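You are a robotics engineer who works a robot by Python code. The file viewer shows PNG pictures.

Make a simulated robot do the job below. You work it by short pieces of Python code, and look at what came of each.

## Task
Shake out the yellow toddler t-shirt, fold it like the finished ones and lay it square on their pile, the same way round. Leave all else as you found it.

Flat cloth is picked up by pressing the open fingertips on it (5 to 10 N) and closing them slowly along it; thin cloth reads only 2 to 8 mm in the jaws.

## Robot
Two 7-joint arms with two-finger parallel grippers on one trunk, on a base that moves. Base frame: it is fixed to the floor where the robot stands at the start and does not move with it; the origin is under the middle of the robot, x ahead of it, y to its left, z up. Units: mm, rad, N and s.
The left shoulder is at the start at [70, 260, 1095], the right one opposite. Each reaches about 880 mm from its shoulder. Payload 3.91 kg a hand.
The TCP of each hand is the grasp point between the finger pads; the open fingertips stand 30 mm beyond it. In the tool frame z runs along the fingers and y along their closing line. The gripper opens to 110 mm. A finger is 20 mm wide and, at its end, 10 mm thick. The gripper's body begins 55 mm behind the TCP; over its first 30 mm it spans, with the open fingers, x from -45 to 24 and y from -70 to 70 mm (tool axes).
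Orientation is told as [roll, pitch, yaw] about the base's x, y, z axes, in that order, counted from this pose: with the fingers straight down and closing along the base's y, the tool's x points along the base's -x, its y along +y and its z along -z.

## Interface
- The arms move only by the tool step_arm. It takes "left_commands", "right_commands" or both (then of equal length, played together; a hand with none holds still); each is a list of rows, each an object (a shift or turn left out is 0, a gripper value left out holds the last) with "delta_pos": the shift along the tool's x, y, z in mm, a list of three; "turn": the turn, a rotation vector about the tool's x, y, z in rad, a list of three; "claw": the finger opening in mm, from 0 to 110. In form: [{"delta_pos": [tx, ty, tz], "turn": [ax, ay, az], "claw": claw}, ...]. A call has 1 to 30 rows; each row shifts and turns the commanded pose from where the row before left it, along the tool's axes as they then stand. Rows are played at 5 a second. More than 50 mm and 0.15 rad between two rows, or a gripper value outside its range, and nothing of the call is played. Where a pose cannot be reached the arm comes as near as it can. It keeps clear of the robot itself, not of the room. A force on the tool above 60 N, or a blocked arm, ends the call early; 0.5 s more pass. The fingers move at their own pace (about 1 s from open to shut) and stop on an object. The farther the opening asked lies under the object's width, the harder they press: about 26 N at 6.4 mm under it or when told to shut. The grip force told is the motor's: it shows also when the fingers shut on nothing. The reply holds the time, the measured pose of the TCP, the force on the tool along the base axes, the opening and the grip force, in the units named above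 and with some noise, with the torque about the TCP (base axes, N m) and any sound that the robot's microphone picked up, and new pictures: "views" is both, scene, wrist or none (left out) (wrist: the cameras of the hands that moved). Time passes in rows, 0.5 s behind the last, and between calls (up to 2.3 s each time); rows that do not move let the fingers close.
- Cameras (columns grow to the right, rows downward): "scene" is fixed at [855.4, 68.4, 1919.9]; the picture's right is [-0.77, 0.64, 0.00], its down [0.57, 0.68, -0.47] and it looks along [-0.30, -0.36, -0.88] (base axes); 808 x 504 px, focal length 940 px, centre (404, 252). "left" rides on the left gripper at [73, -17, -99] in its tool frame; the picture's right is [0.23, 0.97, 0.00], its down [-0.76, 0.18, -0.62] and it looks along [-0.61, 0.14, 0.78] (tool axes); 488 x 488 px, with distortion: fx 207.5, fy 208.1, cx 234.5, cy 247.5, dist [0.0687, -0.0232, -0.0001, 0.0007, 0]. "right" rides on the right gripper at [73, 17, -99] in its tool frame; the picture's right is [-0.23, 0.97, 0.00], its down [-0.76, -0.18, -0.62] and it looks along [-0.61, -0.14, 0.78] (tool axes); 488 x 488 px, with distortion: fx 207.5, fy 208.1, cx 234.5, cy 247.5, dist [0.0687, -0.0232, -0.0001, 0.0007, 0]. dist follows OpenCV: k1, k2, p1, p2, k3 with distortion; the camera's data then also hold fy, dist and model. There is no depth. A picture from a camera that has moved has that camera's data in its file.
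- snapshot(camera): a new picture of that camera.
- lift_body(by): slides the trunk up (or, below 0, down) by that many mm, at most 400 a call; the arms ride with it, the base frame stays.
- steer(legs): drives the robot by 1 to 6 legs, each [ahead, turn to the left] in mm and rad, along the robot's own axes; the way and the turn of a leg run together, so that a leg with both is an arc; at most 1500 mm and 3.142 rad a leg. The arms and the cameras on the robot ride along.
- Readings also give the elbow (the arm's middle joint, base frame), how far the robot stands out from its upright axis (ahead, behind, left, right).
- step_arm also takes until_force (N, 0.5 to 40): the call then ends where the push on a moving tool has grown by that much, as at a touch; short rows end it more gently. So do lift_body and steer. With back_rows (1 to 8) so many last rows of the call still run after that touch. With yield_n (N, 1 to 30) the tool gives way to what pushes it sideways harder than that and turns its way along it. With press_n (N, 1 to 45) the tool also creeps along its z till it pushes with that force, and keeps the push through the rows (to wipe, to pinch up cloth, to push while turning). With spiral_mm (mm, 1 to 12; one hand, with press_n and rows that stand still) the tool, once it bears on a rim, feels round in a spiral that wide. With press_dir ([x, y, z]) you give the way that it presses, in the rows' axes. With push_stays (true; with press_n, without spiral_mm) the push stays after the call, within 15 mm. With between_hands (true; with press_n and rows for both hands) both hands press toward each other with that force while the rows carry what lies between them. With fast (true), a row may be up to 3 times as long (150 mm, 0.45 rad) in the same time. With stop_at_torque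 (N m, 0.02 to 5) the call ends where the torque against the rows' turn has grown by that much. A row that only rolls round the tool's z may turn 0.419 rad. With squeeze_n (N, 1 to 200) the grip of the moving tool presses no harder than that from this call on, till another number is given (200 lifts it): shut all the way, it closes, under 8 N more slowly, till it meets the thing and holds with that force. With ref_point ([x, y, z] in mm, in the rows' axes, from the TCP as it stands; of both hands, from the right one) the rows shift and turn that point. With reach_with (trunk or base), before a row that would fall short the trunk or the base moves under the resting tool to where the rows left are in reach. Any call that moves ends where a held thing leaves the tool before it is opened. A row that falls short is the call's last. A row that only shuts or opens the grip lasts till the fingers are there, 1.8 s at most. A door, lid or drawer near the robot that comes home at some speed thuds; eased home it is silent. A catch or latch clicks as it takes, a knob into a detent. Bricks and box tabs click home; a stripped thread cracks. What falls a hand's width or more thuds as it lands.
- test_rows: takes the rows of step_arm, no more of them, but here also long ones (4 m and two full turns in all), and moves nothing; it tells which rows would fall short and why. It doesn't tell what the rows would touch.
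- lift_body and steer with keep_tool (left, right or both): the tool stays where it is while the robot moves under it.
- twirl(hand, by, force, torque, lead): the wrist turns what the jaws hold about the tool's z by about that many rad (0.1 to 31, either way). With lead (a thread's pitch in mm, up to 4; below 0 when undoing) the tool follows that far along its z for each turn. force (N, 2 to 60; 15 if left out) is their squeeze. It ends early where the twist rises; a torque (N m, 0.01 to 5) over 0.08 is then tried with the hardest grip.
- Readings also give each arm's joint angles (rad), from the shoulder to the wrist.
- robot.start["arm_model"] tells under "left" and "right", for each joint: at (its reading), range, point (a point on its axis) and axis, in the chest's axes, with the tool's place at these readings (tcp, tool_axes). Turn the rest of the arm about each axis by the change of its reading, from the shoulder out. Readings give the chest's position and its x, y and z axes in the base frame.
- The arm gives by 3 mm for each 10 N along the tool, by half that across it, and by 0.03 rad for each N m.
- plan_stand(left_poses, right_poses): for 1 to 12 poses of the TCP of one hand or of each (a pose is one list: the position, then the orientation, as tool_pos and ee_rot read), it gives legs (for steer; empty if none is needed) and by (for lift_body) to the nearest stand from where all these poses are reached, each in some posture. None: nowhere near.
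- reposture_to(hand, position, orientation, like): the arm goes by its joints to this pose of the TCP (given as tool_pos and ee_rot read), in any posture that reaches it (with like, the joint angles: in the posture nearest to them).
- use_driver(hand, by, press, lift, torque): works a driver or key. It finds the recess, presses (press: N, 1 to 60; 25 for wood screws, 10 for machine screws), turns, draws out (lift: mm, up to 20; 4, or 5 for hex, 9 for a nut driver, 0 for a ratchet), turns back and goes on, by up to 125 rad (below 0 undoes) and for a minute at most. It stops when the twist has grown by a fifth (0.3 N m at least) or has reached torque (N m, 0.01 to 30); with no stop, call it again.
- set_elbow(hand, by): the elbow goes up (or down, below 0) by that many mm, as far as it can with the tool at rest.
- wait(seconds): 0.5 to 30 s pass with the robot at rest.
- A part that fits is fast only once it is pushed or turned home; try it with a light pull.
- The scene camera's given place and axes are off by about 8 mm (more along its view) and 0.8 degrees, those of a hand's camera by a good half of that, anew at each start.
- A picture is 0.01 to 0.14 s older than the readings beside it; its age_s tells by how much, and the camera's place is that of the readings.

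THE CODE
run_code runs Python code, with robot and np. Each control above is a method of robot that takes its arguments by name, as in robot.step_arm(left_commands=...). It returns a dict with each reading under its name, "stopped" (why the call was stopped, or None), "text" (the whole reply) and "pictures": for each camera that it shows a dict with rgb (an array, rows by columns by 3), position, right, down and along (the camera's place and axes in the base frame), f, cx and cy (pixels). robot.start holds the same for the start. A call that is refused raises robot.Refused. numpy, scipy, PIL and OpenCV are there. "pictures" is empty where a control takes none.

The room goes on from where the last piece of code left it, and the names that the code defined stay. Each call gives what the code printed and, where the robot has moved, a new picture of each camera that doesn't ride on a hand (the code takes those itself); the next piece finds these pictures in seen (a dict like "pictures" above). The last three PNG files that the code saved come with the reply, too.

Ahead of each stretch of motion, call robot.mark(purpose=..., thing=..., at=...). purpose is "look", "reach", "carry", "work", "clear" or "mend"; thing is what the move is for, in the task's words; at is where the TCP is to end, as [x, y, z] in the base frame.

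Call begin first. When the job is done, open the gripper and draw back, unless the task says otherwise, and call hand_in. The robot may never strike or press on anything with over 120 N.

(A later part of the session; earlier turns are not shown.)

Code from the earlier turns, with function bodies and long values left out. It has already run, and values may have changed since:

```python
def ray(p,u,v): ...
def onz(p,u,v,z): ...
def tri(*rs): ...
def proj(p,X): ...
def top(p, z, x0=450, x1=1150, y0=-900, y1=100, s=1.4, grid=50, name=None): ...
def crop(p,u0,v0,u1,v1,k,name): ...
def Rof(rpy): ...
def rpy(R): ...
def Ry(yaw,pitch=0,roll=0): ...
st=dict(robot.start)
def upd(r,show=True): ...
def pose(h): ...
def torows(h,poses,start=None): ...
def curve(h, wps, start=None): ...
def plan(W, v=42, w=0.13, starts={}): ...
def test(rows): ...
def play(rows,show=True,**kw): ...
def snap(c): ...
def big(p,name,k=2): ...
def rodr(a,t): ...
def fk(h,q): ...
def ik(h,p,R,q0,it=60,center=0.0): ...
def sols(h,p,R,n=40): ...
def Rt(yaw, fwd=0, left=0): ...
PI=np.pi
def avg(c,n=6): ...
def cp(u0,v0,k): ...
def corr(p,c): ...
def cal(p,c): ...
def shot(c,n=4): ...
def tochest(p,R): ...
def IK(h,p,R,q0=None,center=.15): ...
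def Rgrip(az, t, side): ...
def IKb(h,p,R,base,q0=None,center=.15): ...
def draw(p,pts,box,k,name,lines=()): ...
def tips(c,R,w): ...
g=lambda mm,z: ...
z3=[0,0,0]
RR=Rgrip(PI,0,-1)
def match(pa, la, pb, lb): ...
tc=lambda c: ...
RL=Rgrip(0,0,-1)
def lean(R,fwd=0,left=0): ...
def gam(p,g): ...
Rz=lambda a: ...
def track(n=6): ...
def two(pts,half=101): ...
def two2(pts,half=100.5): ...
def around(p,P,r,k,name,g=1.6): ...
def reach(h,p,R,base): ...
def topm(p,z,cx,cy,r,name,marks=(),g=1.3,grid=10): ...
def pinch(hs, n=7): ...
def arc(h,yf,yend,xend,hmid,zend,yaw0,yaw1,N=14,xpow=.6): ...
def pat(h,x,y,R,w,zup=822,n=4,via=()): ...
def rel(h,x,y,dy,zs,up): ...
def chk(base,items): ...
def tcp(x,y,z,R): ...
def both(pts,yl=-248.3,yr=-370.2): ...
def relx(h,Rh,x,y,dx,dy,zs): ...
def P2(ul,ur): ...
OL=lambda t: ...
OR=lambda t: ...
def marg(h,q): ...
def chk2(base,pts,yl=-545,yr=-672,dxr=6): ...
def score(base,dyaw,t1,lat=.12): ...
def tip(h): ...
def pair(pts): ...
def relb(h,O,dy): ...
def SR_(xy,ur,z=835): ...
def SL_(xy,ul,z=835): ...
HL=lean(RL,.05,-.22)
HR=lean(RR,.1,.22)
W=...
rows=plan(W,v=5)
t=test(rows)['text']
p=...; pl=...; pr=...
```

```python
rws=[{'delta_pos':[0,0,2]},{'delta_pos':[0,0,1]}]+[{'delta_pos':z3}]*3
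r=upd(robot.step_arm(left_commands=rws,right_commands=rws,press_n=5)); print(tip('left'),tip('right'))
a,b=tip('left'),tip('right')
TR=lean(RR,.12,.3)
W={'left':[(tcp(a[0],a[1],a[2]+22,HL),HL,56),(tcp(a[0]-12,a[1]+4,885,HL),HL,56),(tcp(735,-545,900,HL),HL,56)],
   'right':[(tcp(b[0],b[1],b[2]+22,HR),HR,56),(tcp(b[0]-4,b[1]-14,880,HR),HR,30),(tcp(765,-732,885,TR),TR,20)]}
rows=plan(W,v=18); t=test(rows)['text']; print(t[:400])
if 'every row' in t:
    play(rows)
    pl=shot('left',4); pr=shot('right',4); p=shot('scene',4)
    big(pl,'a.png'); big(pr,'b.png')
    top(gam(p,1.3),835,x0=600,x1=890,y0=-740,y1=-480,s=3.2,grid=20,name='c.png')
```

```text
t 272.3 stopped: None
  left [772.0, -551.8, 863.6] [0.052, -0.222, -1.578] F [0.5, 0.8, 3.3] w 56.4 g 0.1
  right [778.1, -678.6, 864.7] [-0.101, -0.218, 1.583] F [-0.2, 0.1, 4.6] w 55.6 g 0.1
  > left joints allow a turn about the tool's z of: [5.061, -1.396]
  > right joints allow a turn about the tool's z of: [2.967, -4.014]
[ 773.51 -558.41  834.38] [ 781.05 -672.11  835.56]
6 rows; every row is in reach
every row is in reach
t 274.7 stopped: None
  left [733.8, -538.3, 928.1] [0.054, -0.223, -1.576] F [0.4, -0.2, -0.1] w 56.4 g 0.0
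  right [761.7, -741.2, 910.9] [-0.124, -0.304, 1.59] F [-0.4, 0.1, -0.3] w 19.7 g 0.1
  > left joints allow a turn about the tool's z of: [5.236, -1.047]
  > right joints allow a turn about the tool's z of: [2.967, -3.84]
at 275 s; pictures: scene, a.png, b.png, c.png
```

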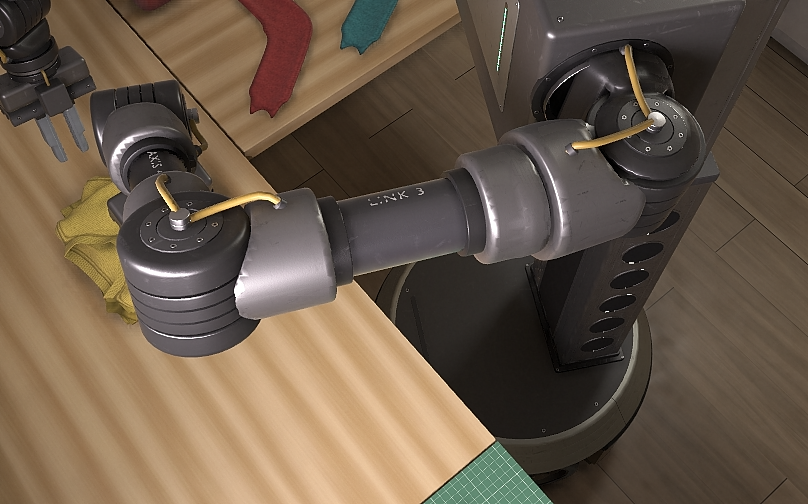

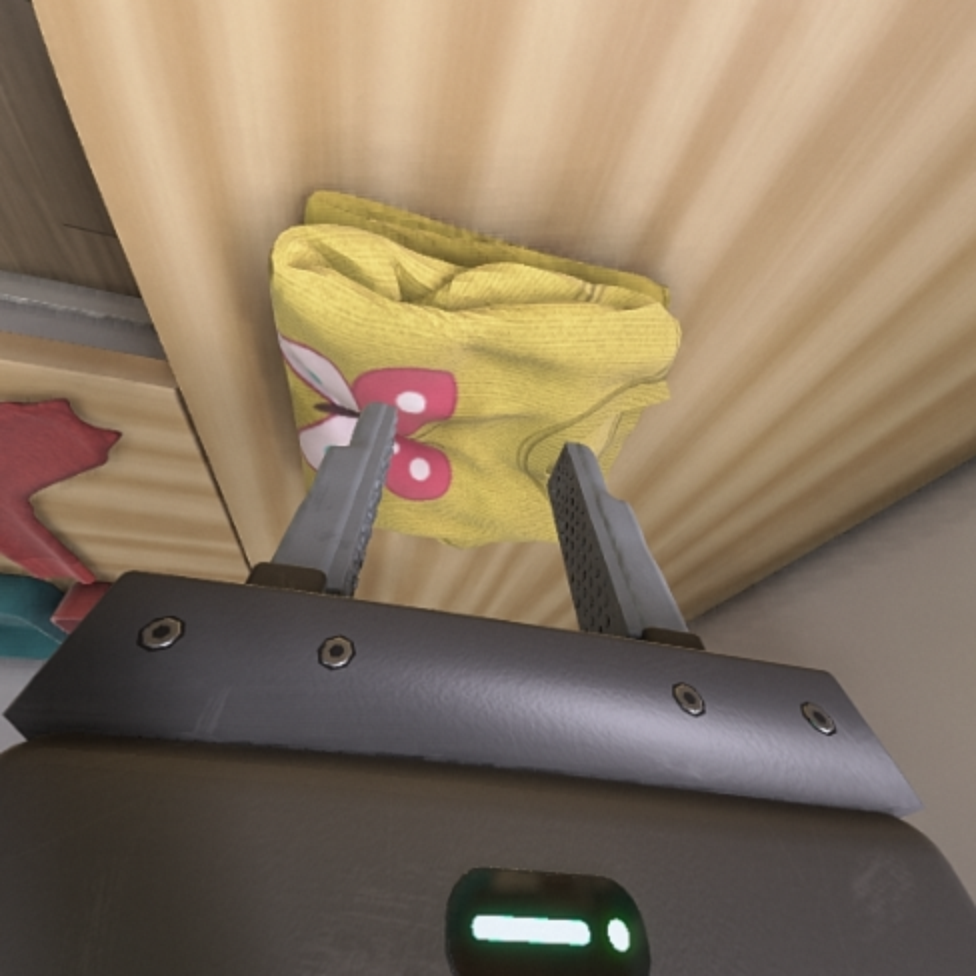

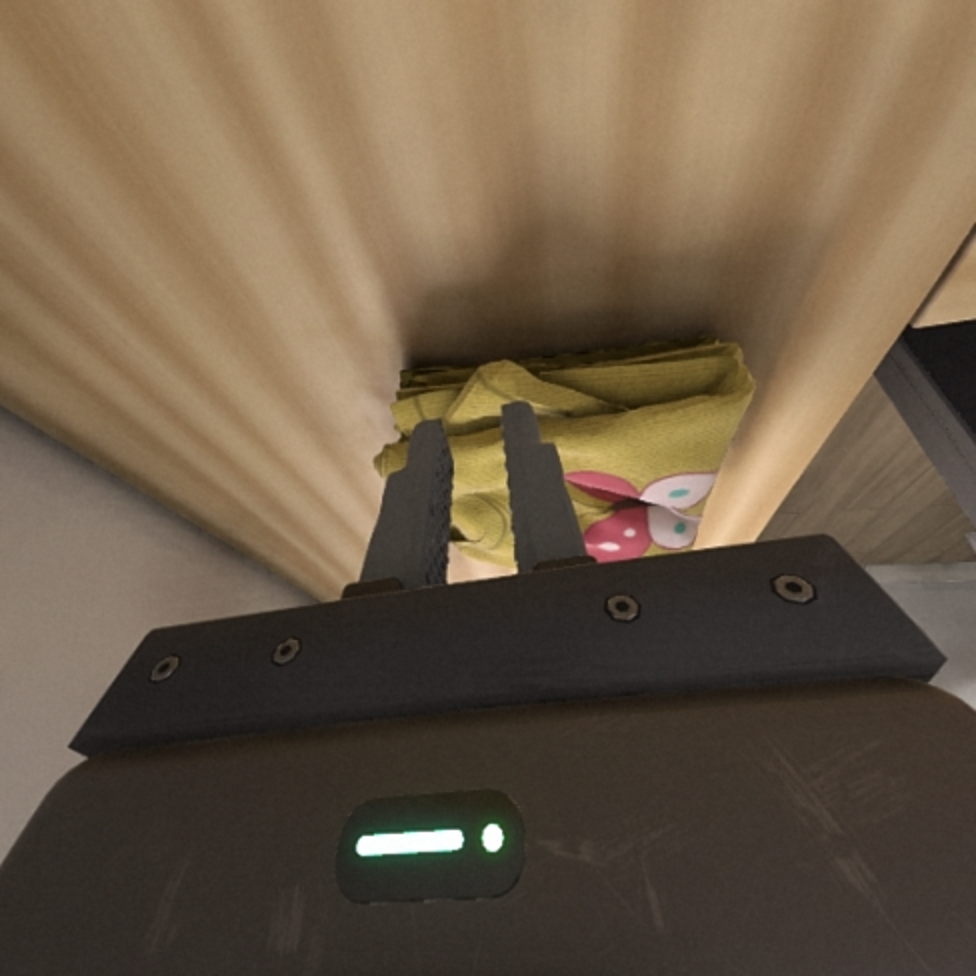

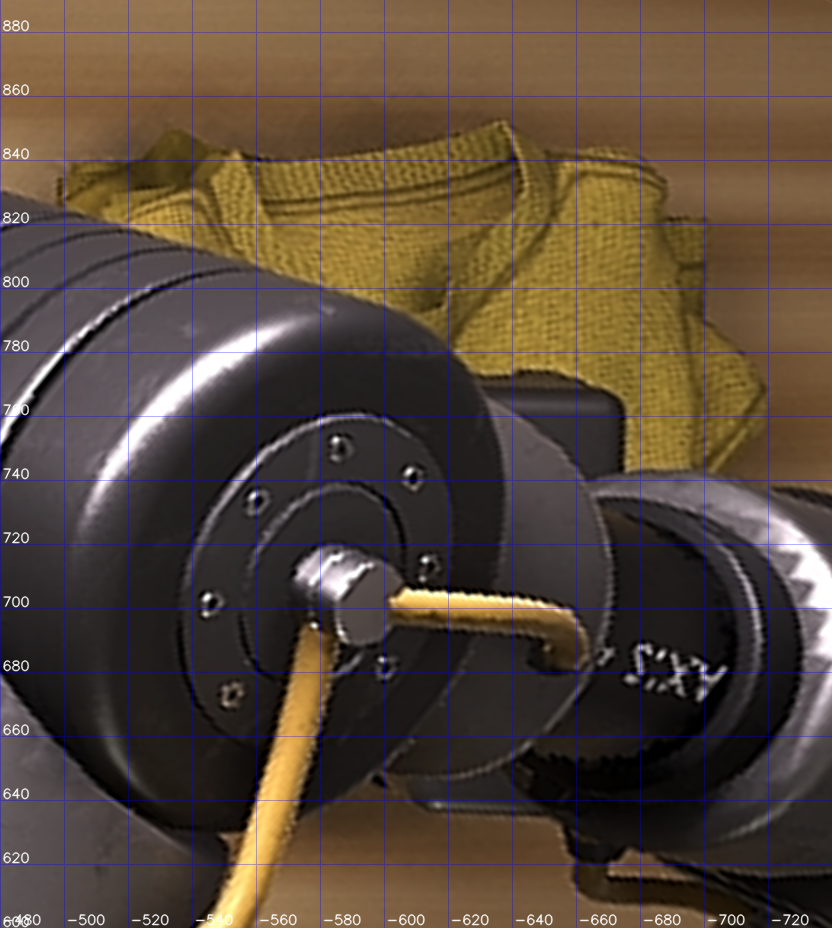

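```python
crop(gam(pl,.9),125,85,355,285,4.4,'a.png'); crop(gam(pr,1.3),175,155,395,305,4.6,'b.png')
print('left spot',P2((410,403),(608,546)))
print('left teal',P2((302,358),(680,527)))
print('right shoulder seam end',SR_((831,-688),(376,462)))
print('sleeve corner',SR_((768,-719),(503,360)))
print('hem corner',SR_((821,-701),(393,405)))
print('left collar tip',SL_((842,-554),(668,398)))
print('collar front',SL_((797,-617),(548,472)))
top(gam(pl,1.0),845,x0=600,x1=890,y0=-740,y1=-480,s=3.2,grid=20,name='c.png')
```

```text
left spot (array([ 711.6, -572.4,  851.6]), np.float64(0.5))
left teal (array([ 663. , -568.5,  838.7]), np.float64(2.0))
right shoulder seam end (array([ 833.1, -680.5,  847.2]), np.float64(2.0))
sleeve corner (array([ 763.4, -721.5,  830.6]), np.float64(4.3))
hem corner (array([ 819.8, -703.8,  830.3]), np.float64(1.1))
left collar tip (array([ 841.8, -558.3,  828.8]), np.float64(0.7))
collar front (array([ 796.9, -614.1,  840.7]), np.float64(0.7))
at 275 s; pictures: a.png, b.png, c.png
```

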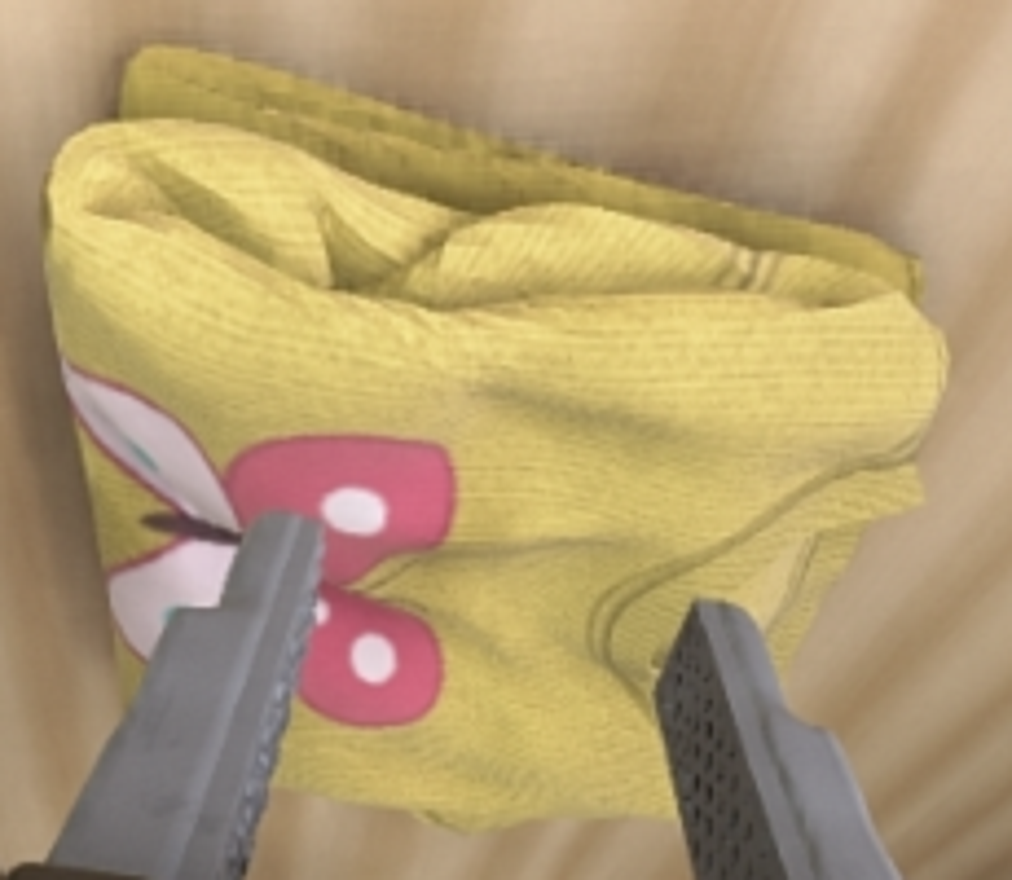

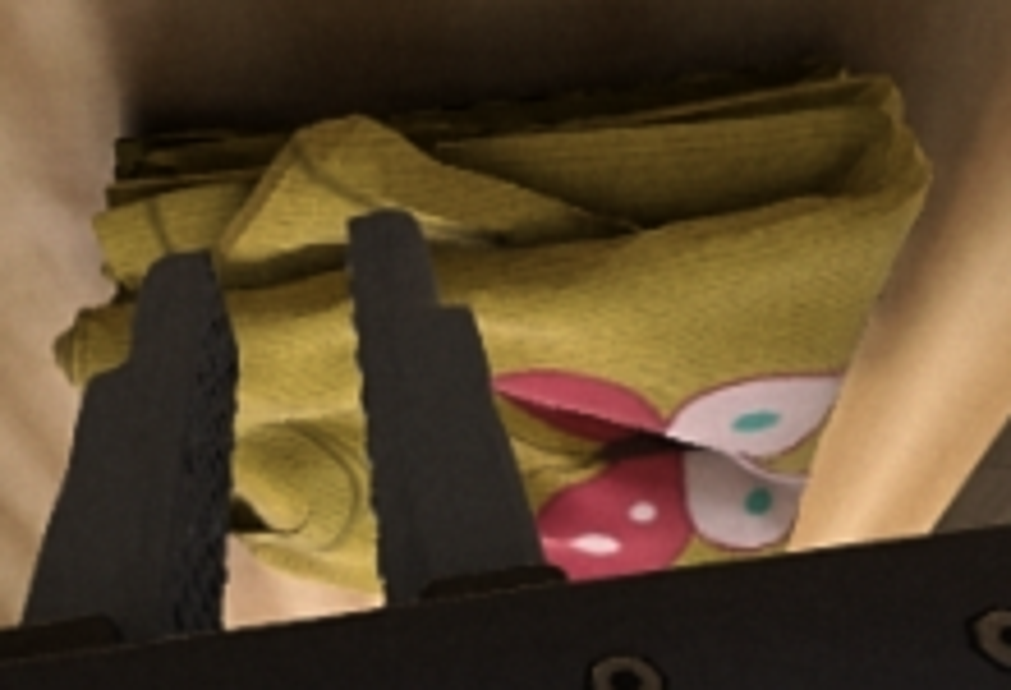

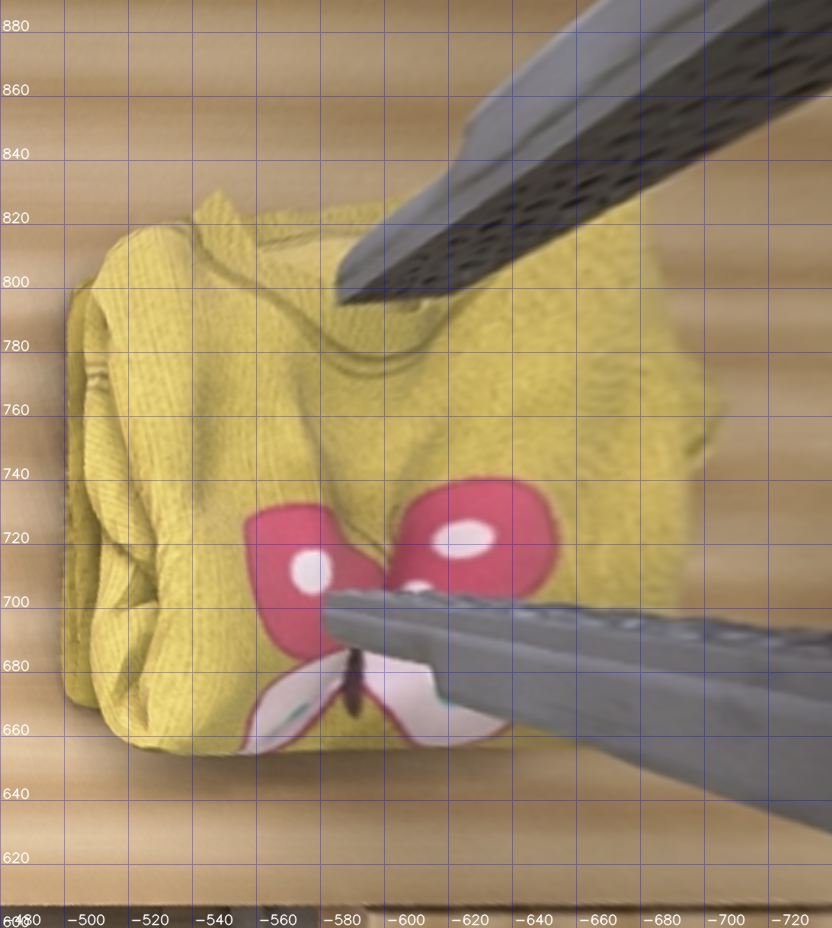

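```python
T2=lean(RR,.12,.55); T1=lean(RR,.12,.45)
W={'right':[(tcp(764,-746,850,T1),T1,8),(tcp(764,-740,829,T2),T2,8),(tcp(764,-722,830,T2),T2,8),(tcp(764,-705,835,T2),T2,8),(tcp(764,-688,837,T2),T2,8)]}
rows=plan(W,v=10,w=.07); t=test(rows)['text']; print(t[:400])
robot.mark(purpose='work',thing='yellow toddler t-shirt: tuck the right sleeve in',at=[761,-704,862])
if 'every row' in t:
    play(rows); print(st['right_elbow'])
    pr=shot('right',4); p=shot('scene',4)
    big(pr,'b.png')
    top(gam(p,1.3),835,x0=600,x1=890,y0=-740,y1=-480,s=3.2,grid=20,name='c.png')
```

```text
12 rows; every row is in reach
every row is in reach
t 277.4 stopped: None
  left [733.9, -538.5, 927.8] [0.054, -0.223, -1.576] F [-0.1, 0.1, 0.0] w 56.4 g 0.2
  right [760.5, -703.1, 863.0] [-0.134, -0.545, 1.606] F [-0.2, 0.1, 0.7] w 7.6 g 0.1
  > right joints allow a turn about the tool's z of: [3.316, -4.014]
[495.0, -818.0, 1188.0]
at 278 s; pictures: scene, b.png, c.png
```

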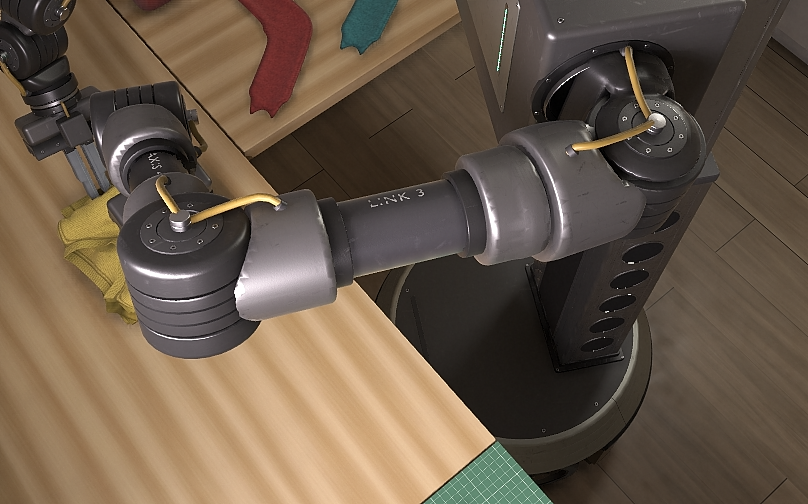

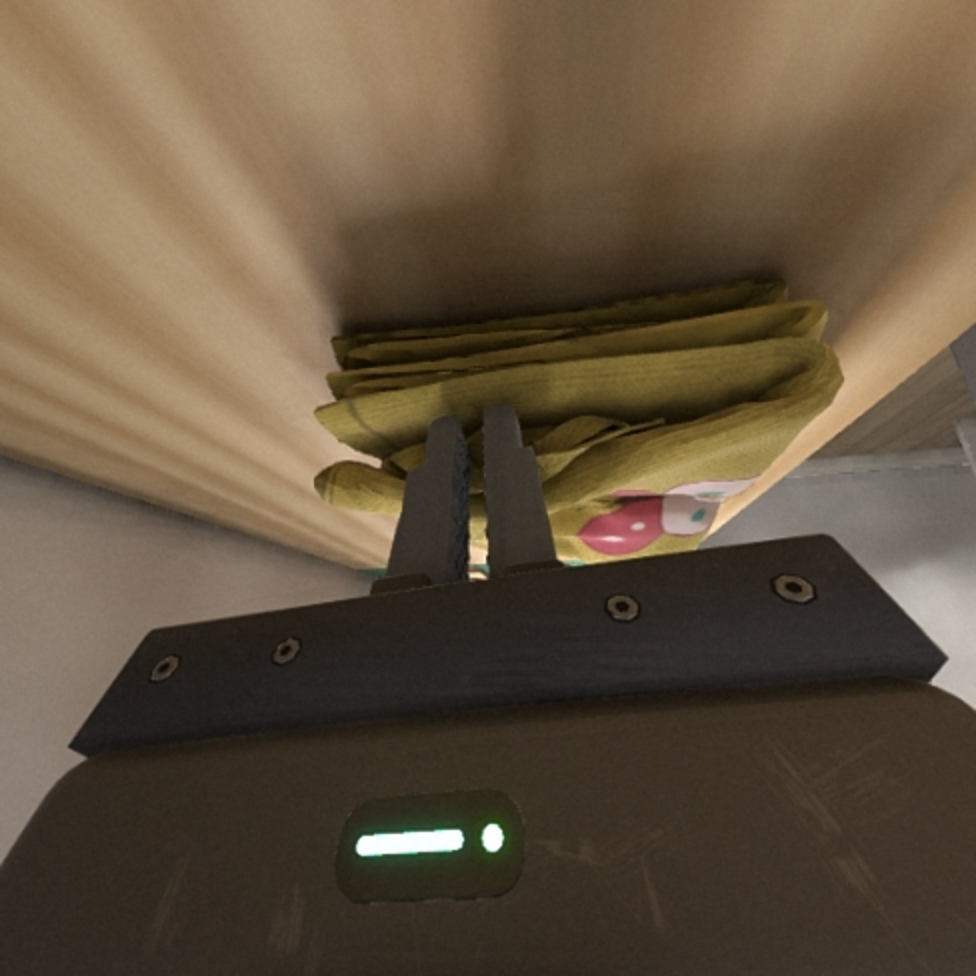

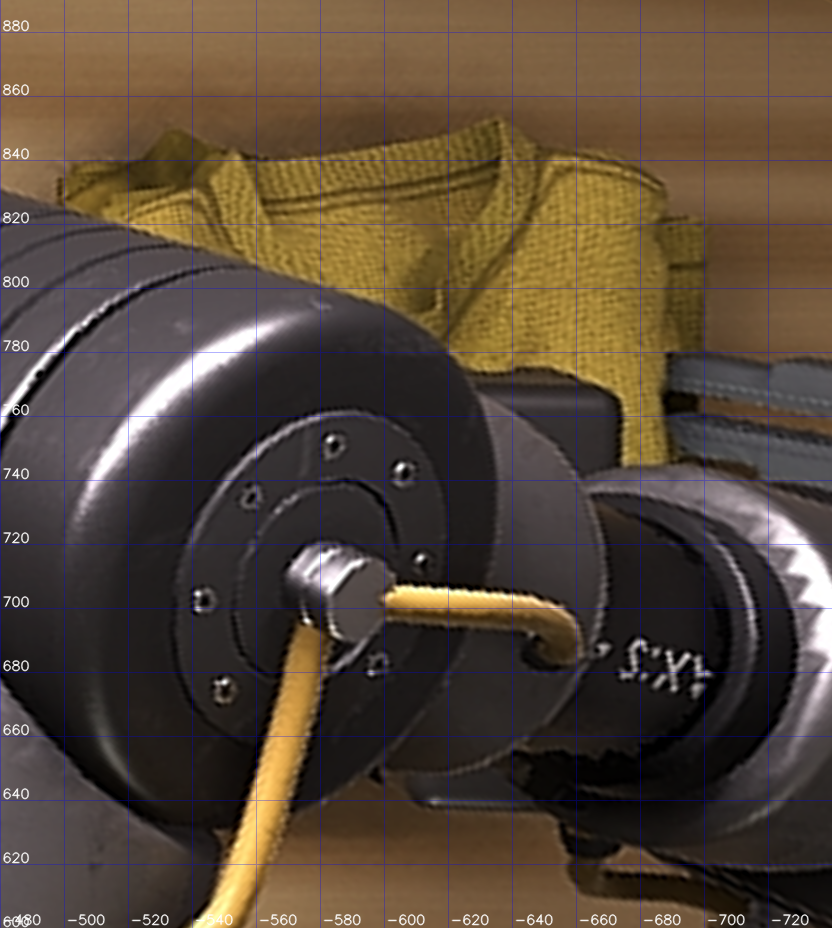

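```python
T3=lean(RR,.1,.3)
W={'right':[(tcp(764,-700,841,T2),T2,8),(tcp(764,-716,853,T2),T2,8),(tcp(752,-712,890,T3),T3,50)]}
rows=plan(W,v=14,w=.09); t=test(rows)['text']; print(t[:400])
robot.mark(purpose='clear',thing='yellow toddler t-shirt: out of the tucked sleeve',at=[750,-720,918])
if 'every row' in t:
    play(rows)
    pl=shot('left',4); pr=shot('right',4); p=shot('scene',4)
    big(pl,'a.png'); big(pr,'b.png')
    top(gam(p,1.3),835,x0=600,x1=890,y0=-740,y1=-480,s=3.2,grid=20,name='c.png')
```

```text
6 rows; every row is in reach
every row is in reach
t 279.2 stopped: None
  left [733.7, -538.3, 927.9] [0.054, -0.223, -1.576] F [0.0, 0.1, 0.0] w 56.4 g 0.1
  right [749.0, -721.3, 918.8] [-0.106, -0.302, 1.592] F [-0.2, 0.4, -0.1] w 50.0 g 0.0
  > right joints allow a turn about the tool's z of: [2.793, -3.84]
at 279 s; pictures: scene, a.png, b.png, c.png
```

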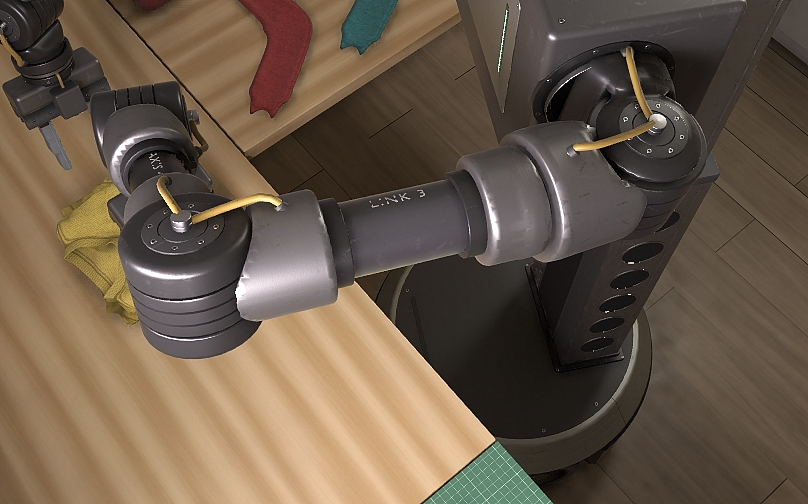

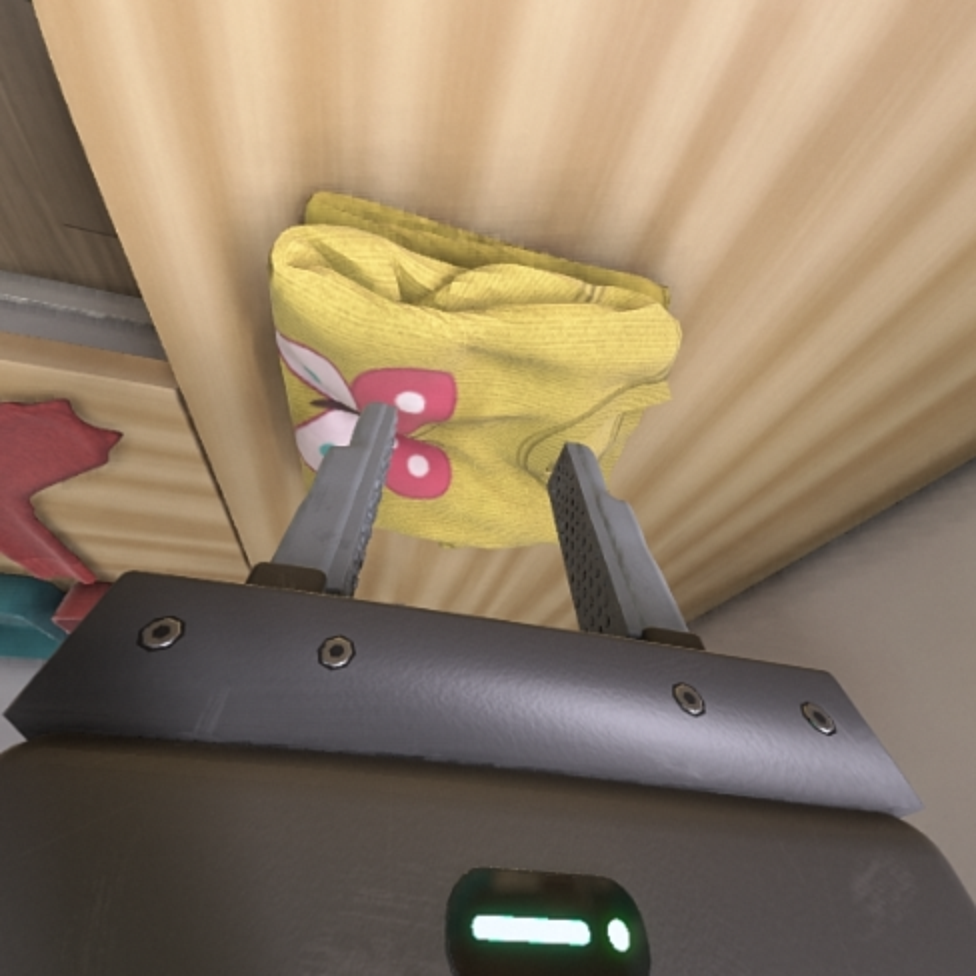

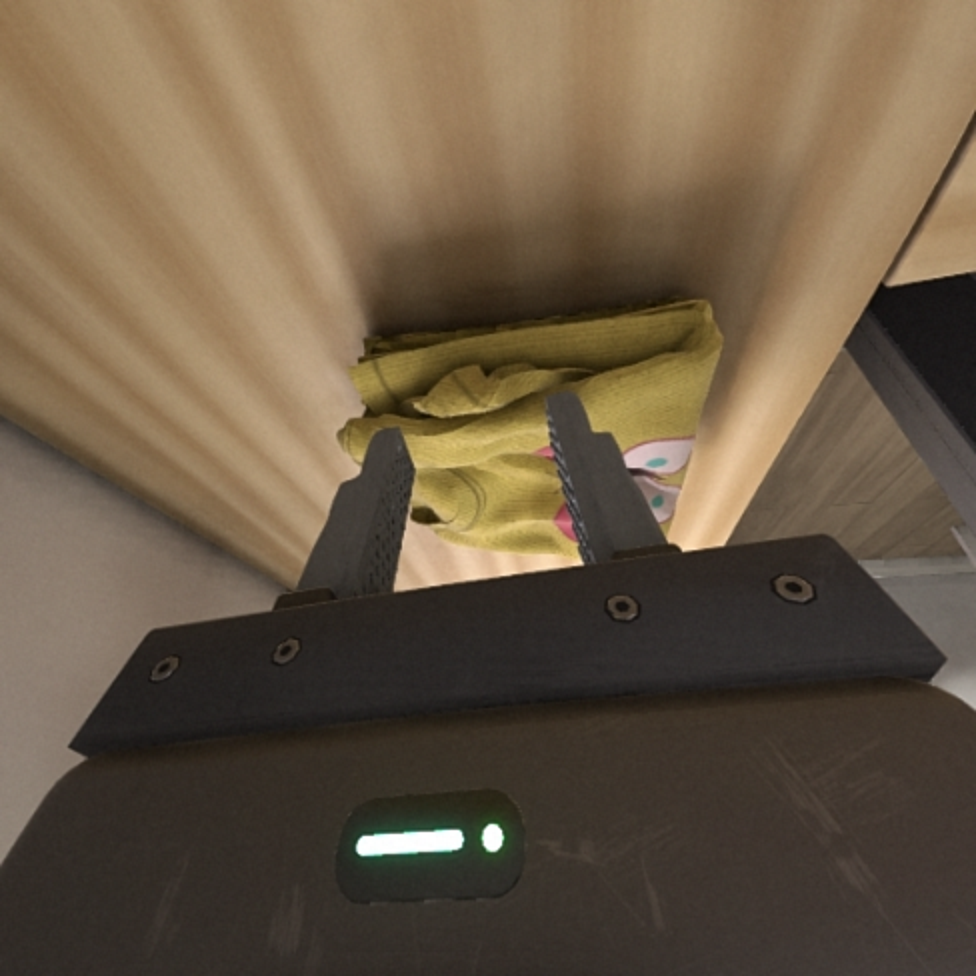

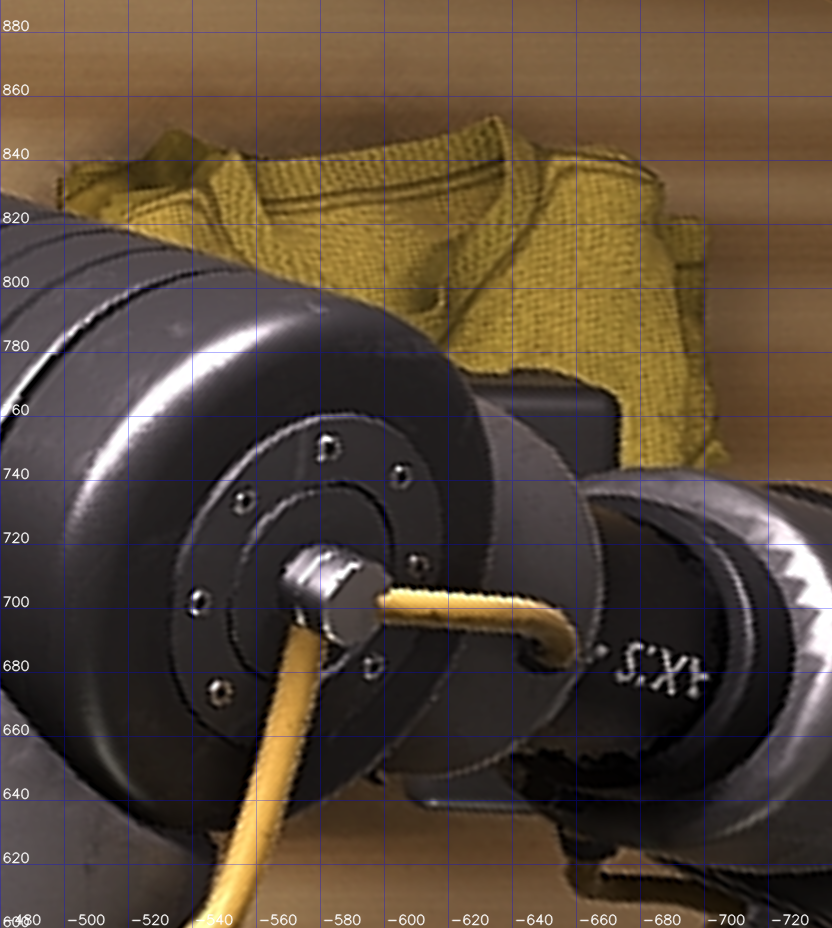

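```python
PL=lean(RL,.03,-.2); PR=lean(RR,.03,.2)
W={'left':[(tcp(718,-552,875,PL),PL,60),(tcp(714,-554,842,PL),PL,60)],
   'right':[(tcp(724,-668,882,PR),PR,66),(tcp(718,-662,844,PR),PR,66)]}
rows=plan(W,v=16,w=.09); t=test(rows)['text']; print(t[:400])
robot.mark(purpose='work',thing='yellow toddler t-shirt: pat it flat on the pile',at=[717,-670,865])
if 'every row' in t:
    play(rows,show=False)
    rws=[{'delta_pos':[0,0,3]},{'delta_pos':[0,0,2]}]+[{'delta_pos':z3}]*3
    r=upd(robot.step_arm(left_commands=rws,right_commands=rws,press_n=6)); a,b=tip('left'),tip('right'); print(a,b)
    robot.mark(purpose='clear',thing='yellow toddler t-shirt: hands off',at=[700,-700,935])
    W={'left':[(tcp(a[0],a[1]+3,a[2]+24,PL),PL,60),(tcp(706,-530,905,PL),PL,80)],
       'right':[(tcp(b[0],b[1]-3,b[2]+24,PR),PR,66),(tcp(706,-690,905,PR),PR,80)]}
    play(plan(W,v=20))
    pl=shot('left',4); pr=shot('right',4); p=shot('scene',4)
    big(pl,'a.png'); big(pr,'b.png')
    top(gam(p,1.3),835,x0=600,x1=890,y0=-740,y1=-480,s=3.2,grid=20,name='c.png')
```

```text
6 rows; every row is in reach
every row is in reach
t 282.5 stopped: None
  left [713.5, -549.6, 863.5] [0.026, -0.201, -1.58] F [0.4, 0.4, 3.5] w 59.4 g 0.1
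  right [717.3, -665.7, 862.0] [-0.031, -0.197, 1.571] F [0.4, -1.1, 4.0] w 65.9 g 0.1
  > left joints allow a turn about the tool's z of: [5.236, -1.222]
  > right joints allow a turn about the tool's z of: [2.618, -4.014]
[ 714.22 -555.59  834.11] [ 718.23 -659.83  832.59]
t 284.0 stopped: None
  left [704.7, -525.2, 933.3] [0.028, -0.201, -1.571] F [0.2, 0.0, 0.1] w 80.2 g 0.0
  right [705.0, -695.8, 933.6] [-0.031, -0.197, 1.571] F [-0.3, 0.1, 0.4] w 79.9 g 0.0
  > left joints allow a turn about the tool's z of: [5.236, -0.873]
  > right joints allow a turn about the tool's z of: [2.443, -4.014]
at 284 s; pictures: scene, a.png, b.png, c.png
```

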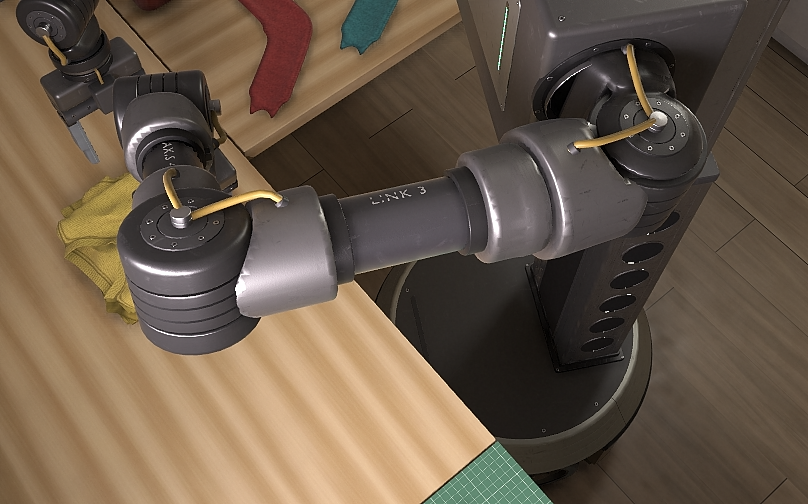

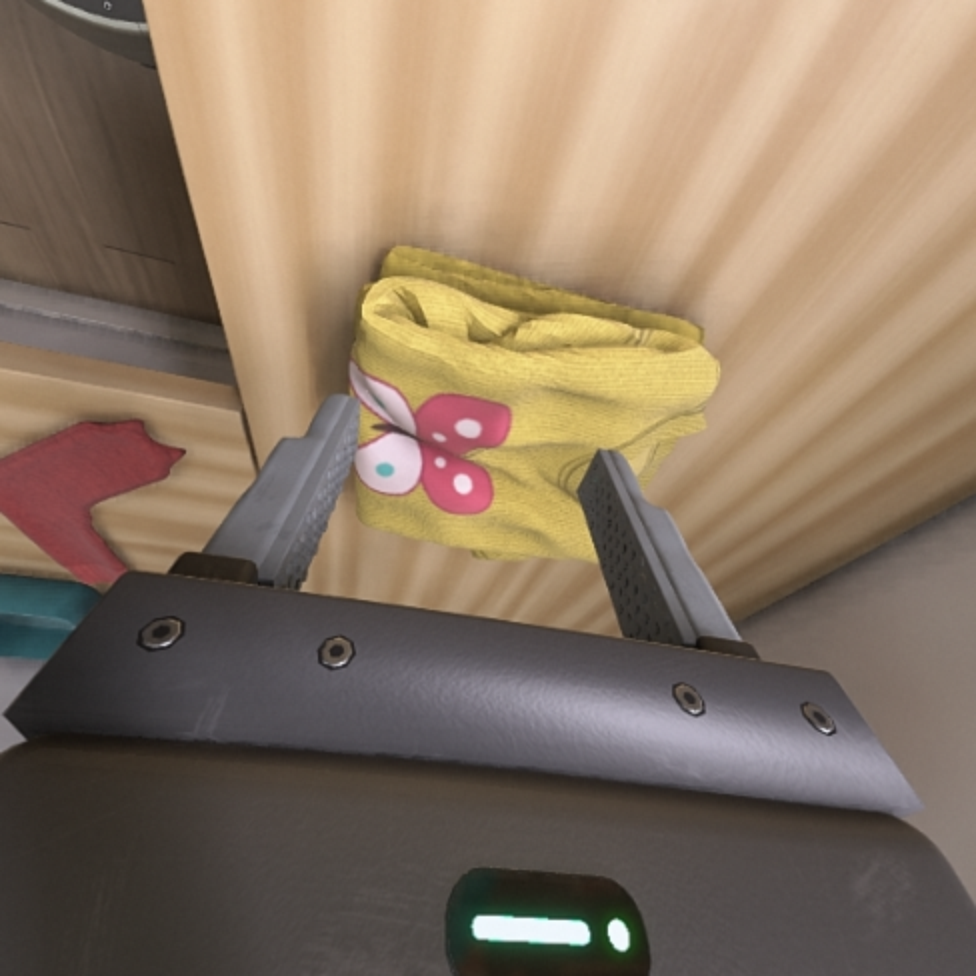

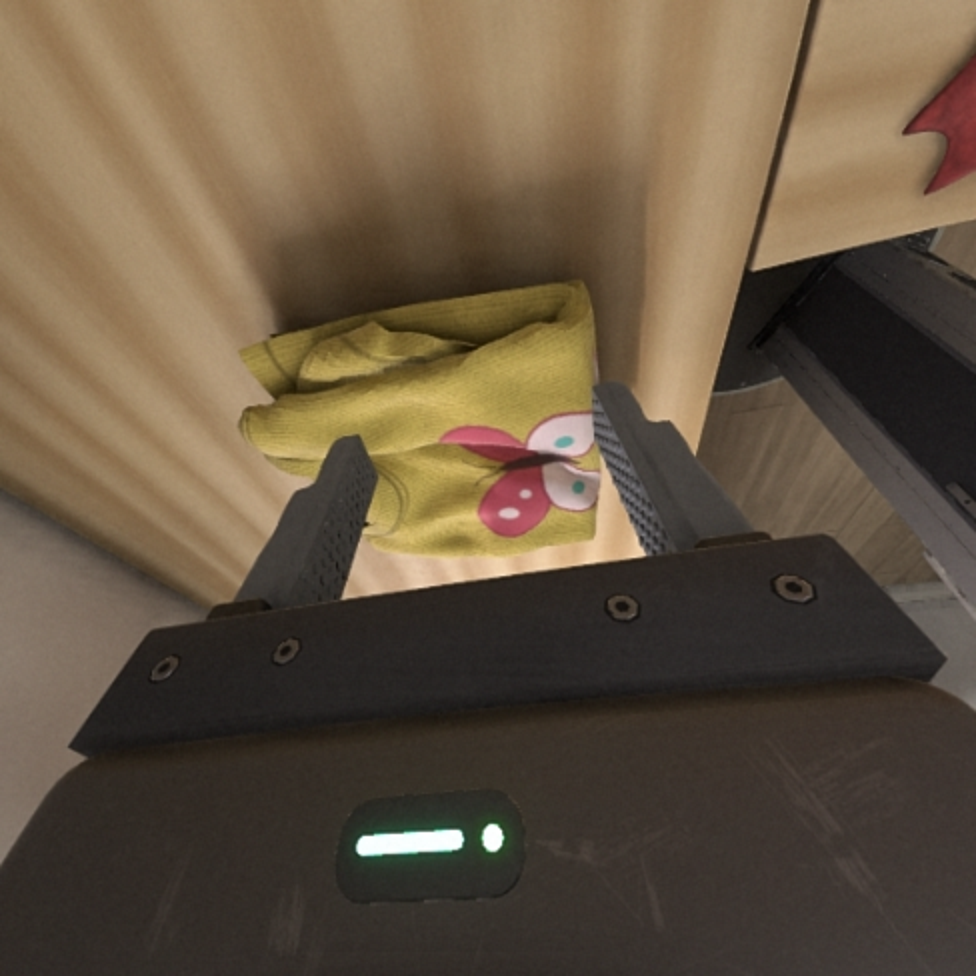

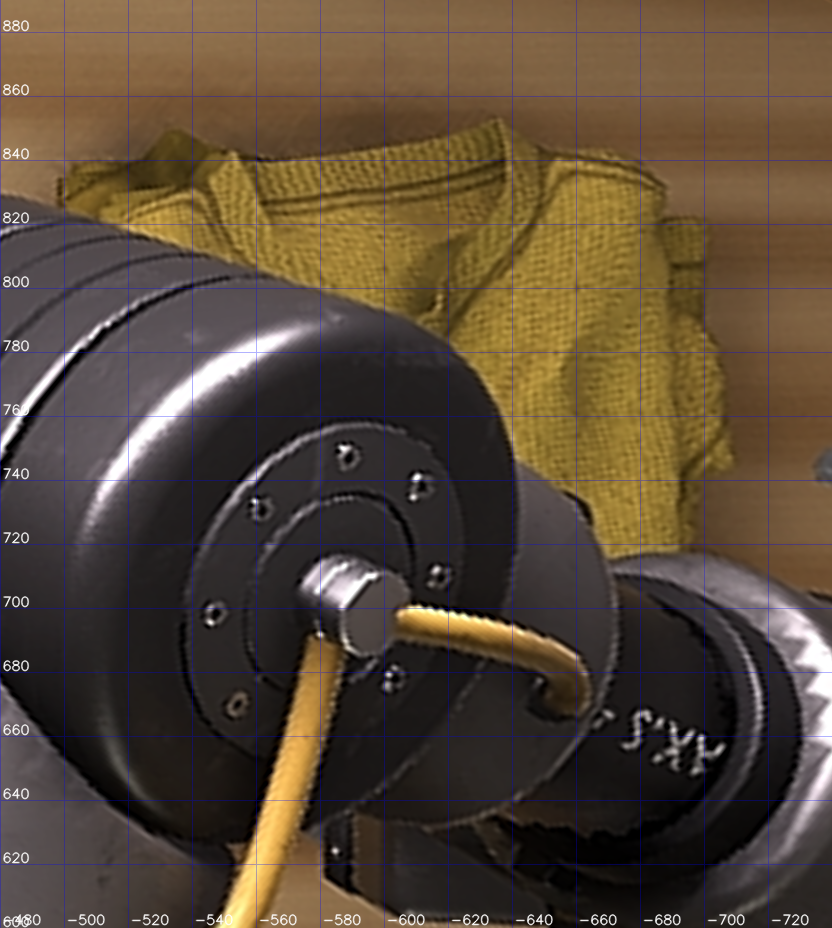

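```python
print('left spot',P2((467,428),(510,513)),'left small',P2((439,438),(525,494)),'right teal',P2((385,470),(563,442)))
pl0,pr0=pl,pr
EL=lean(Ry(PI+.9),0,-.1); ER=lean(Ry(PI-1.4),0,.1)
W={'left':[([680,-460,975],lean(Ry(PI+1.35),0,-.15),80),([620,-270,1010],EL,80)],
   'right':[([670,-715,975],lean(RR,0,.15),80),([590,-745,1010],ER,80)]}
rows=plan(W,v=40); t=test(rows)['text']; print(t[:400])
robot.mark(purpose='clear',thing='yellow toddler t-shirt: hands clear of the pile',at=[620,-270,1010])
if 'every row' in t:
    play(rows)
p=shot('scene',6)
crop(gam(p,1.3),40,130,280,350,4.2,'a.png')
top(gam(p,1.3),840,x0=600,x1=890,y0=-740,y1=-480,s=3.2,grid=20,name='c.png')
```

```text
left spot (array([ 709.7, -571.3,  850.4]), np.float64(0.3)) left small (array([ 697.6, -584.5,  847.2]), np.float64(0.0)) right teal (array([ 671.1, -620.6,  844. ]), np.float64(0.3))
8 rows; left hand would fall short: row 6, 7, 8 (row 6: joint 4 at its end (1 is at the shoulder); short by 9.0 mm and 0.017 rad; the last pose is in reach with the trunk moved by 150.0 mm; with reach_with the robot looks for a place from which the rows are in reach)
left hand would fall short: row 6, 7, 8 (row 6: joint 4 at its end (1 is at the shoulder); short by 9.0 mm and 0.017 rad; the last pose is in reach with the trunk moved by 150.0 mm; with reach_with the robot looks for a place from which the rows are in reach)
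at 284 s; pictures: scene, a.png, c.png
```

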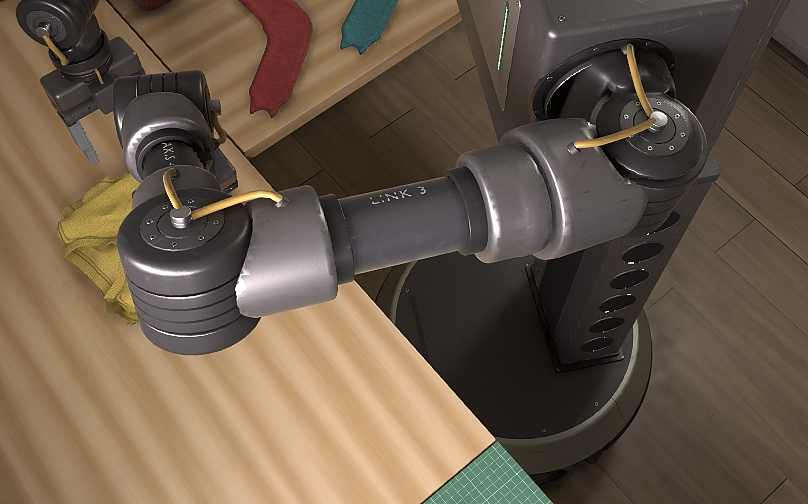

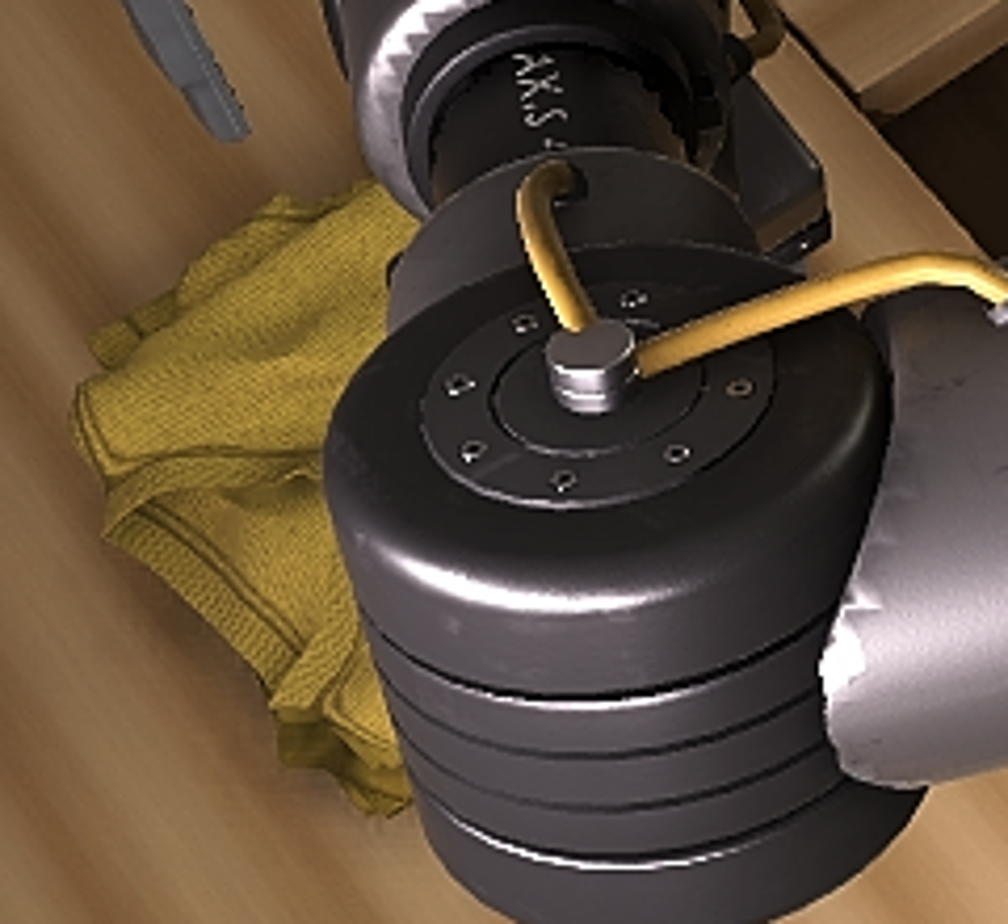

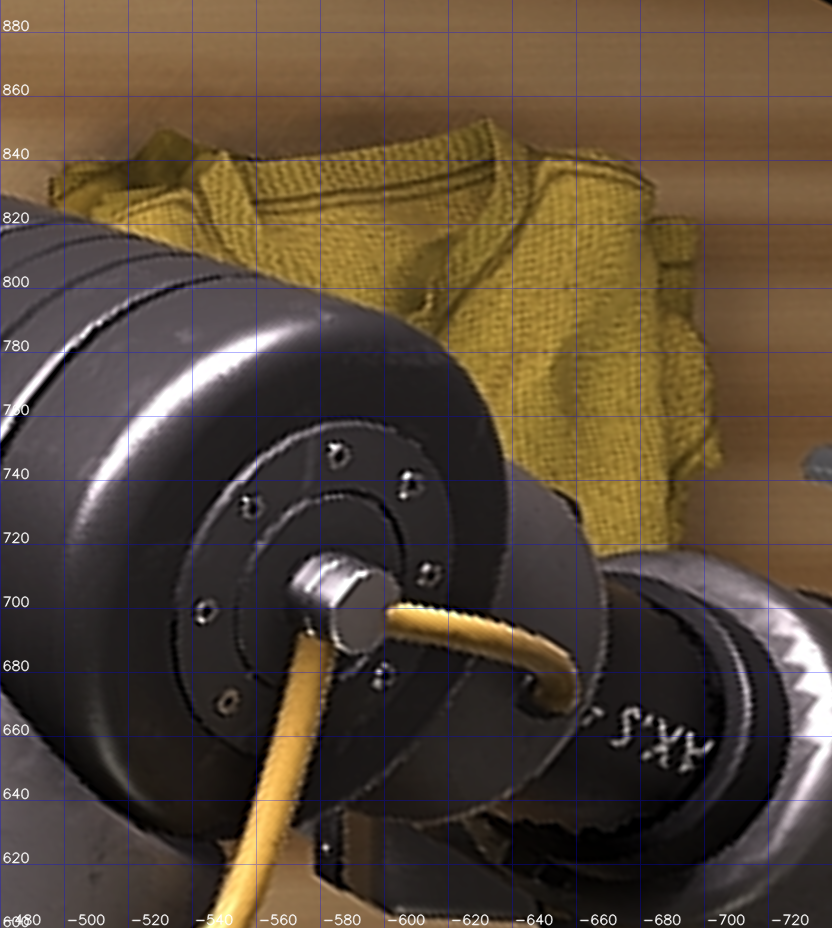

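```python
EL=lean(Ry(PI+1.2),0,-.1)
W={'left':[([695,-455,968],lean(Ry(PI+1.45),0,-.15),80),([670,-270,980],EL,80)],
   'right':[([675,-715,970],lean(RR,0,.15),80),([605,-750,990],lean(RR,0,.1),80)]}
rows=plan(W,v=40); t=test(rows)['text']; print(t[:400])
robot.mark(purpose='clear',thing='yellow toddler t-shirt: hands clear of the pile',at=[670,-270,980])
if 'every row' in t:
    play(rows)
p=shot('scene',6)
crop(gam(p,1.3),40,130,280,350,4.2,'a.png')
top(gam(p,1.3),840,x0=600,x1=890,y0=-740,y1=-480,s=3.2,grid=20,name='c.png')
```

```text
7 rows; left hand would fall short: row 7 (row 7: joint 3, 4 at its end (1 is at the shoulder); short by 19.0 mm and 0.017 rad; the last pose is in reach with the trunk moved by 50.0 mm; with reach_with the robot looks for a place from which the rows are in reach)
left hand would fall short: row 7 (row 7: joint 3, 4 at its end (1 is at the shoulder); short by 19.0 mm and 0.017 rad; the last pose is in reach with the trunk moved by 50.0 mm; with reach_with the robot looks for a place from which the rows are in reach)
at 284 s; pictures: scene, a.png, c.png
```

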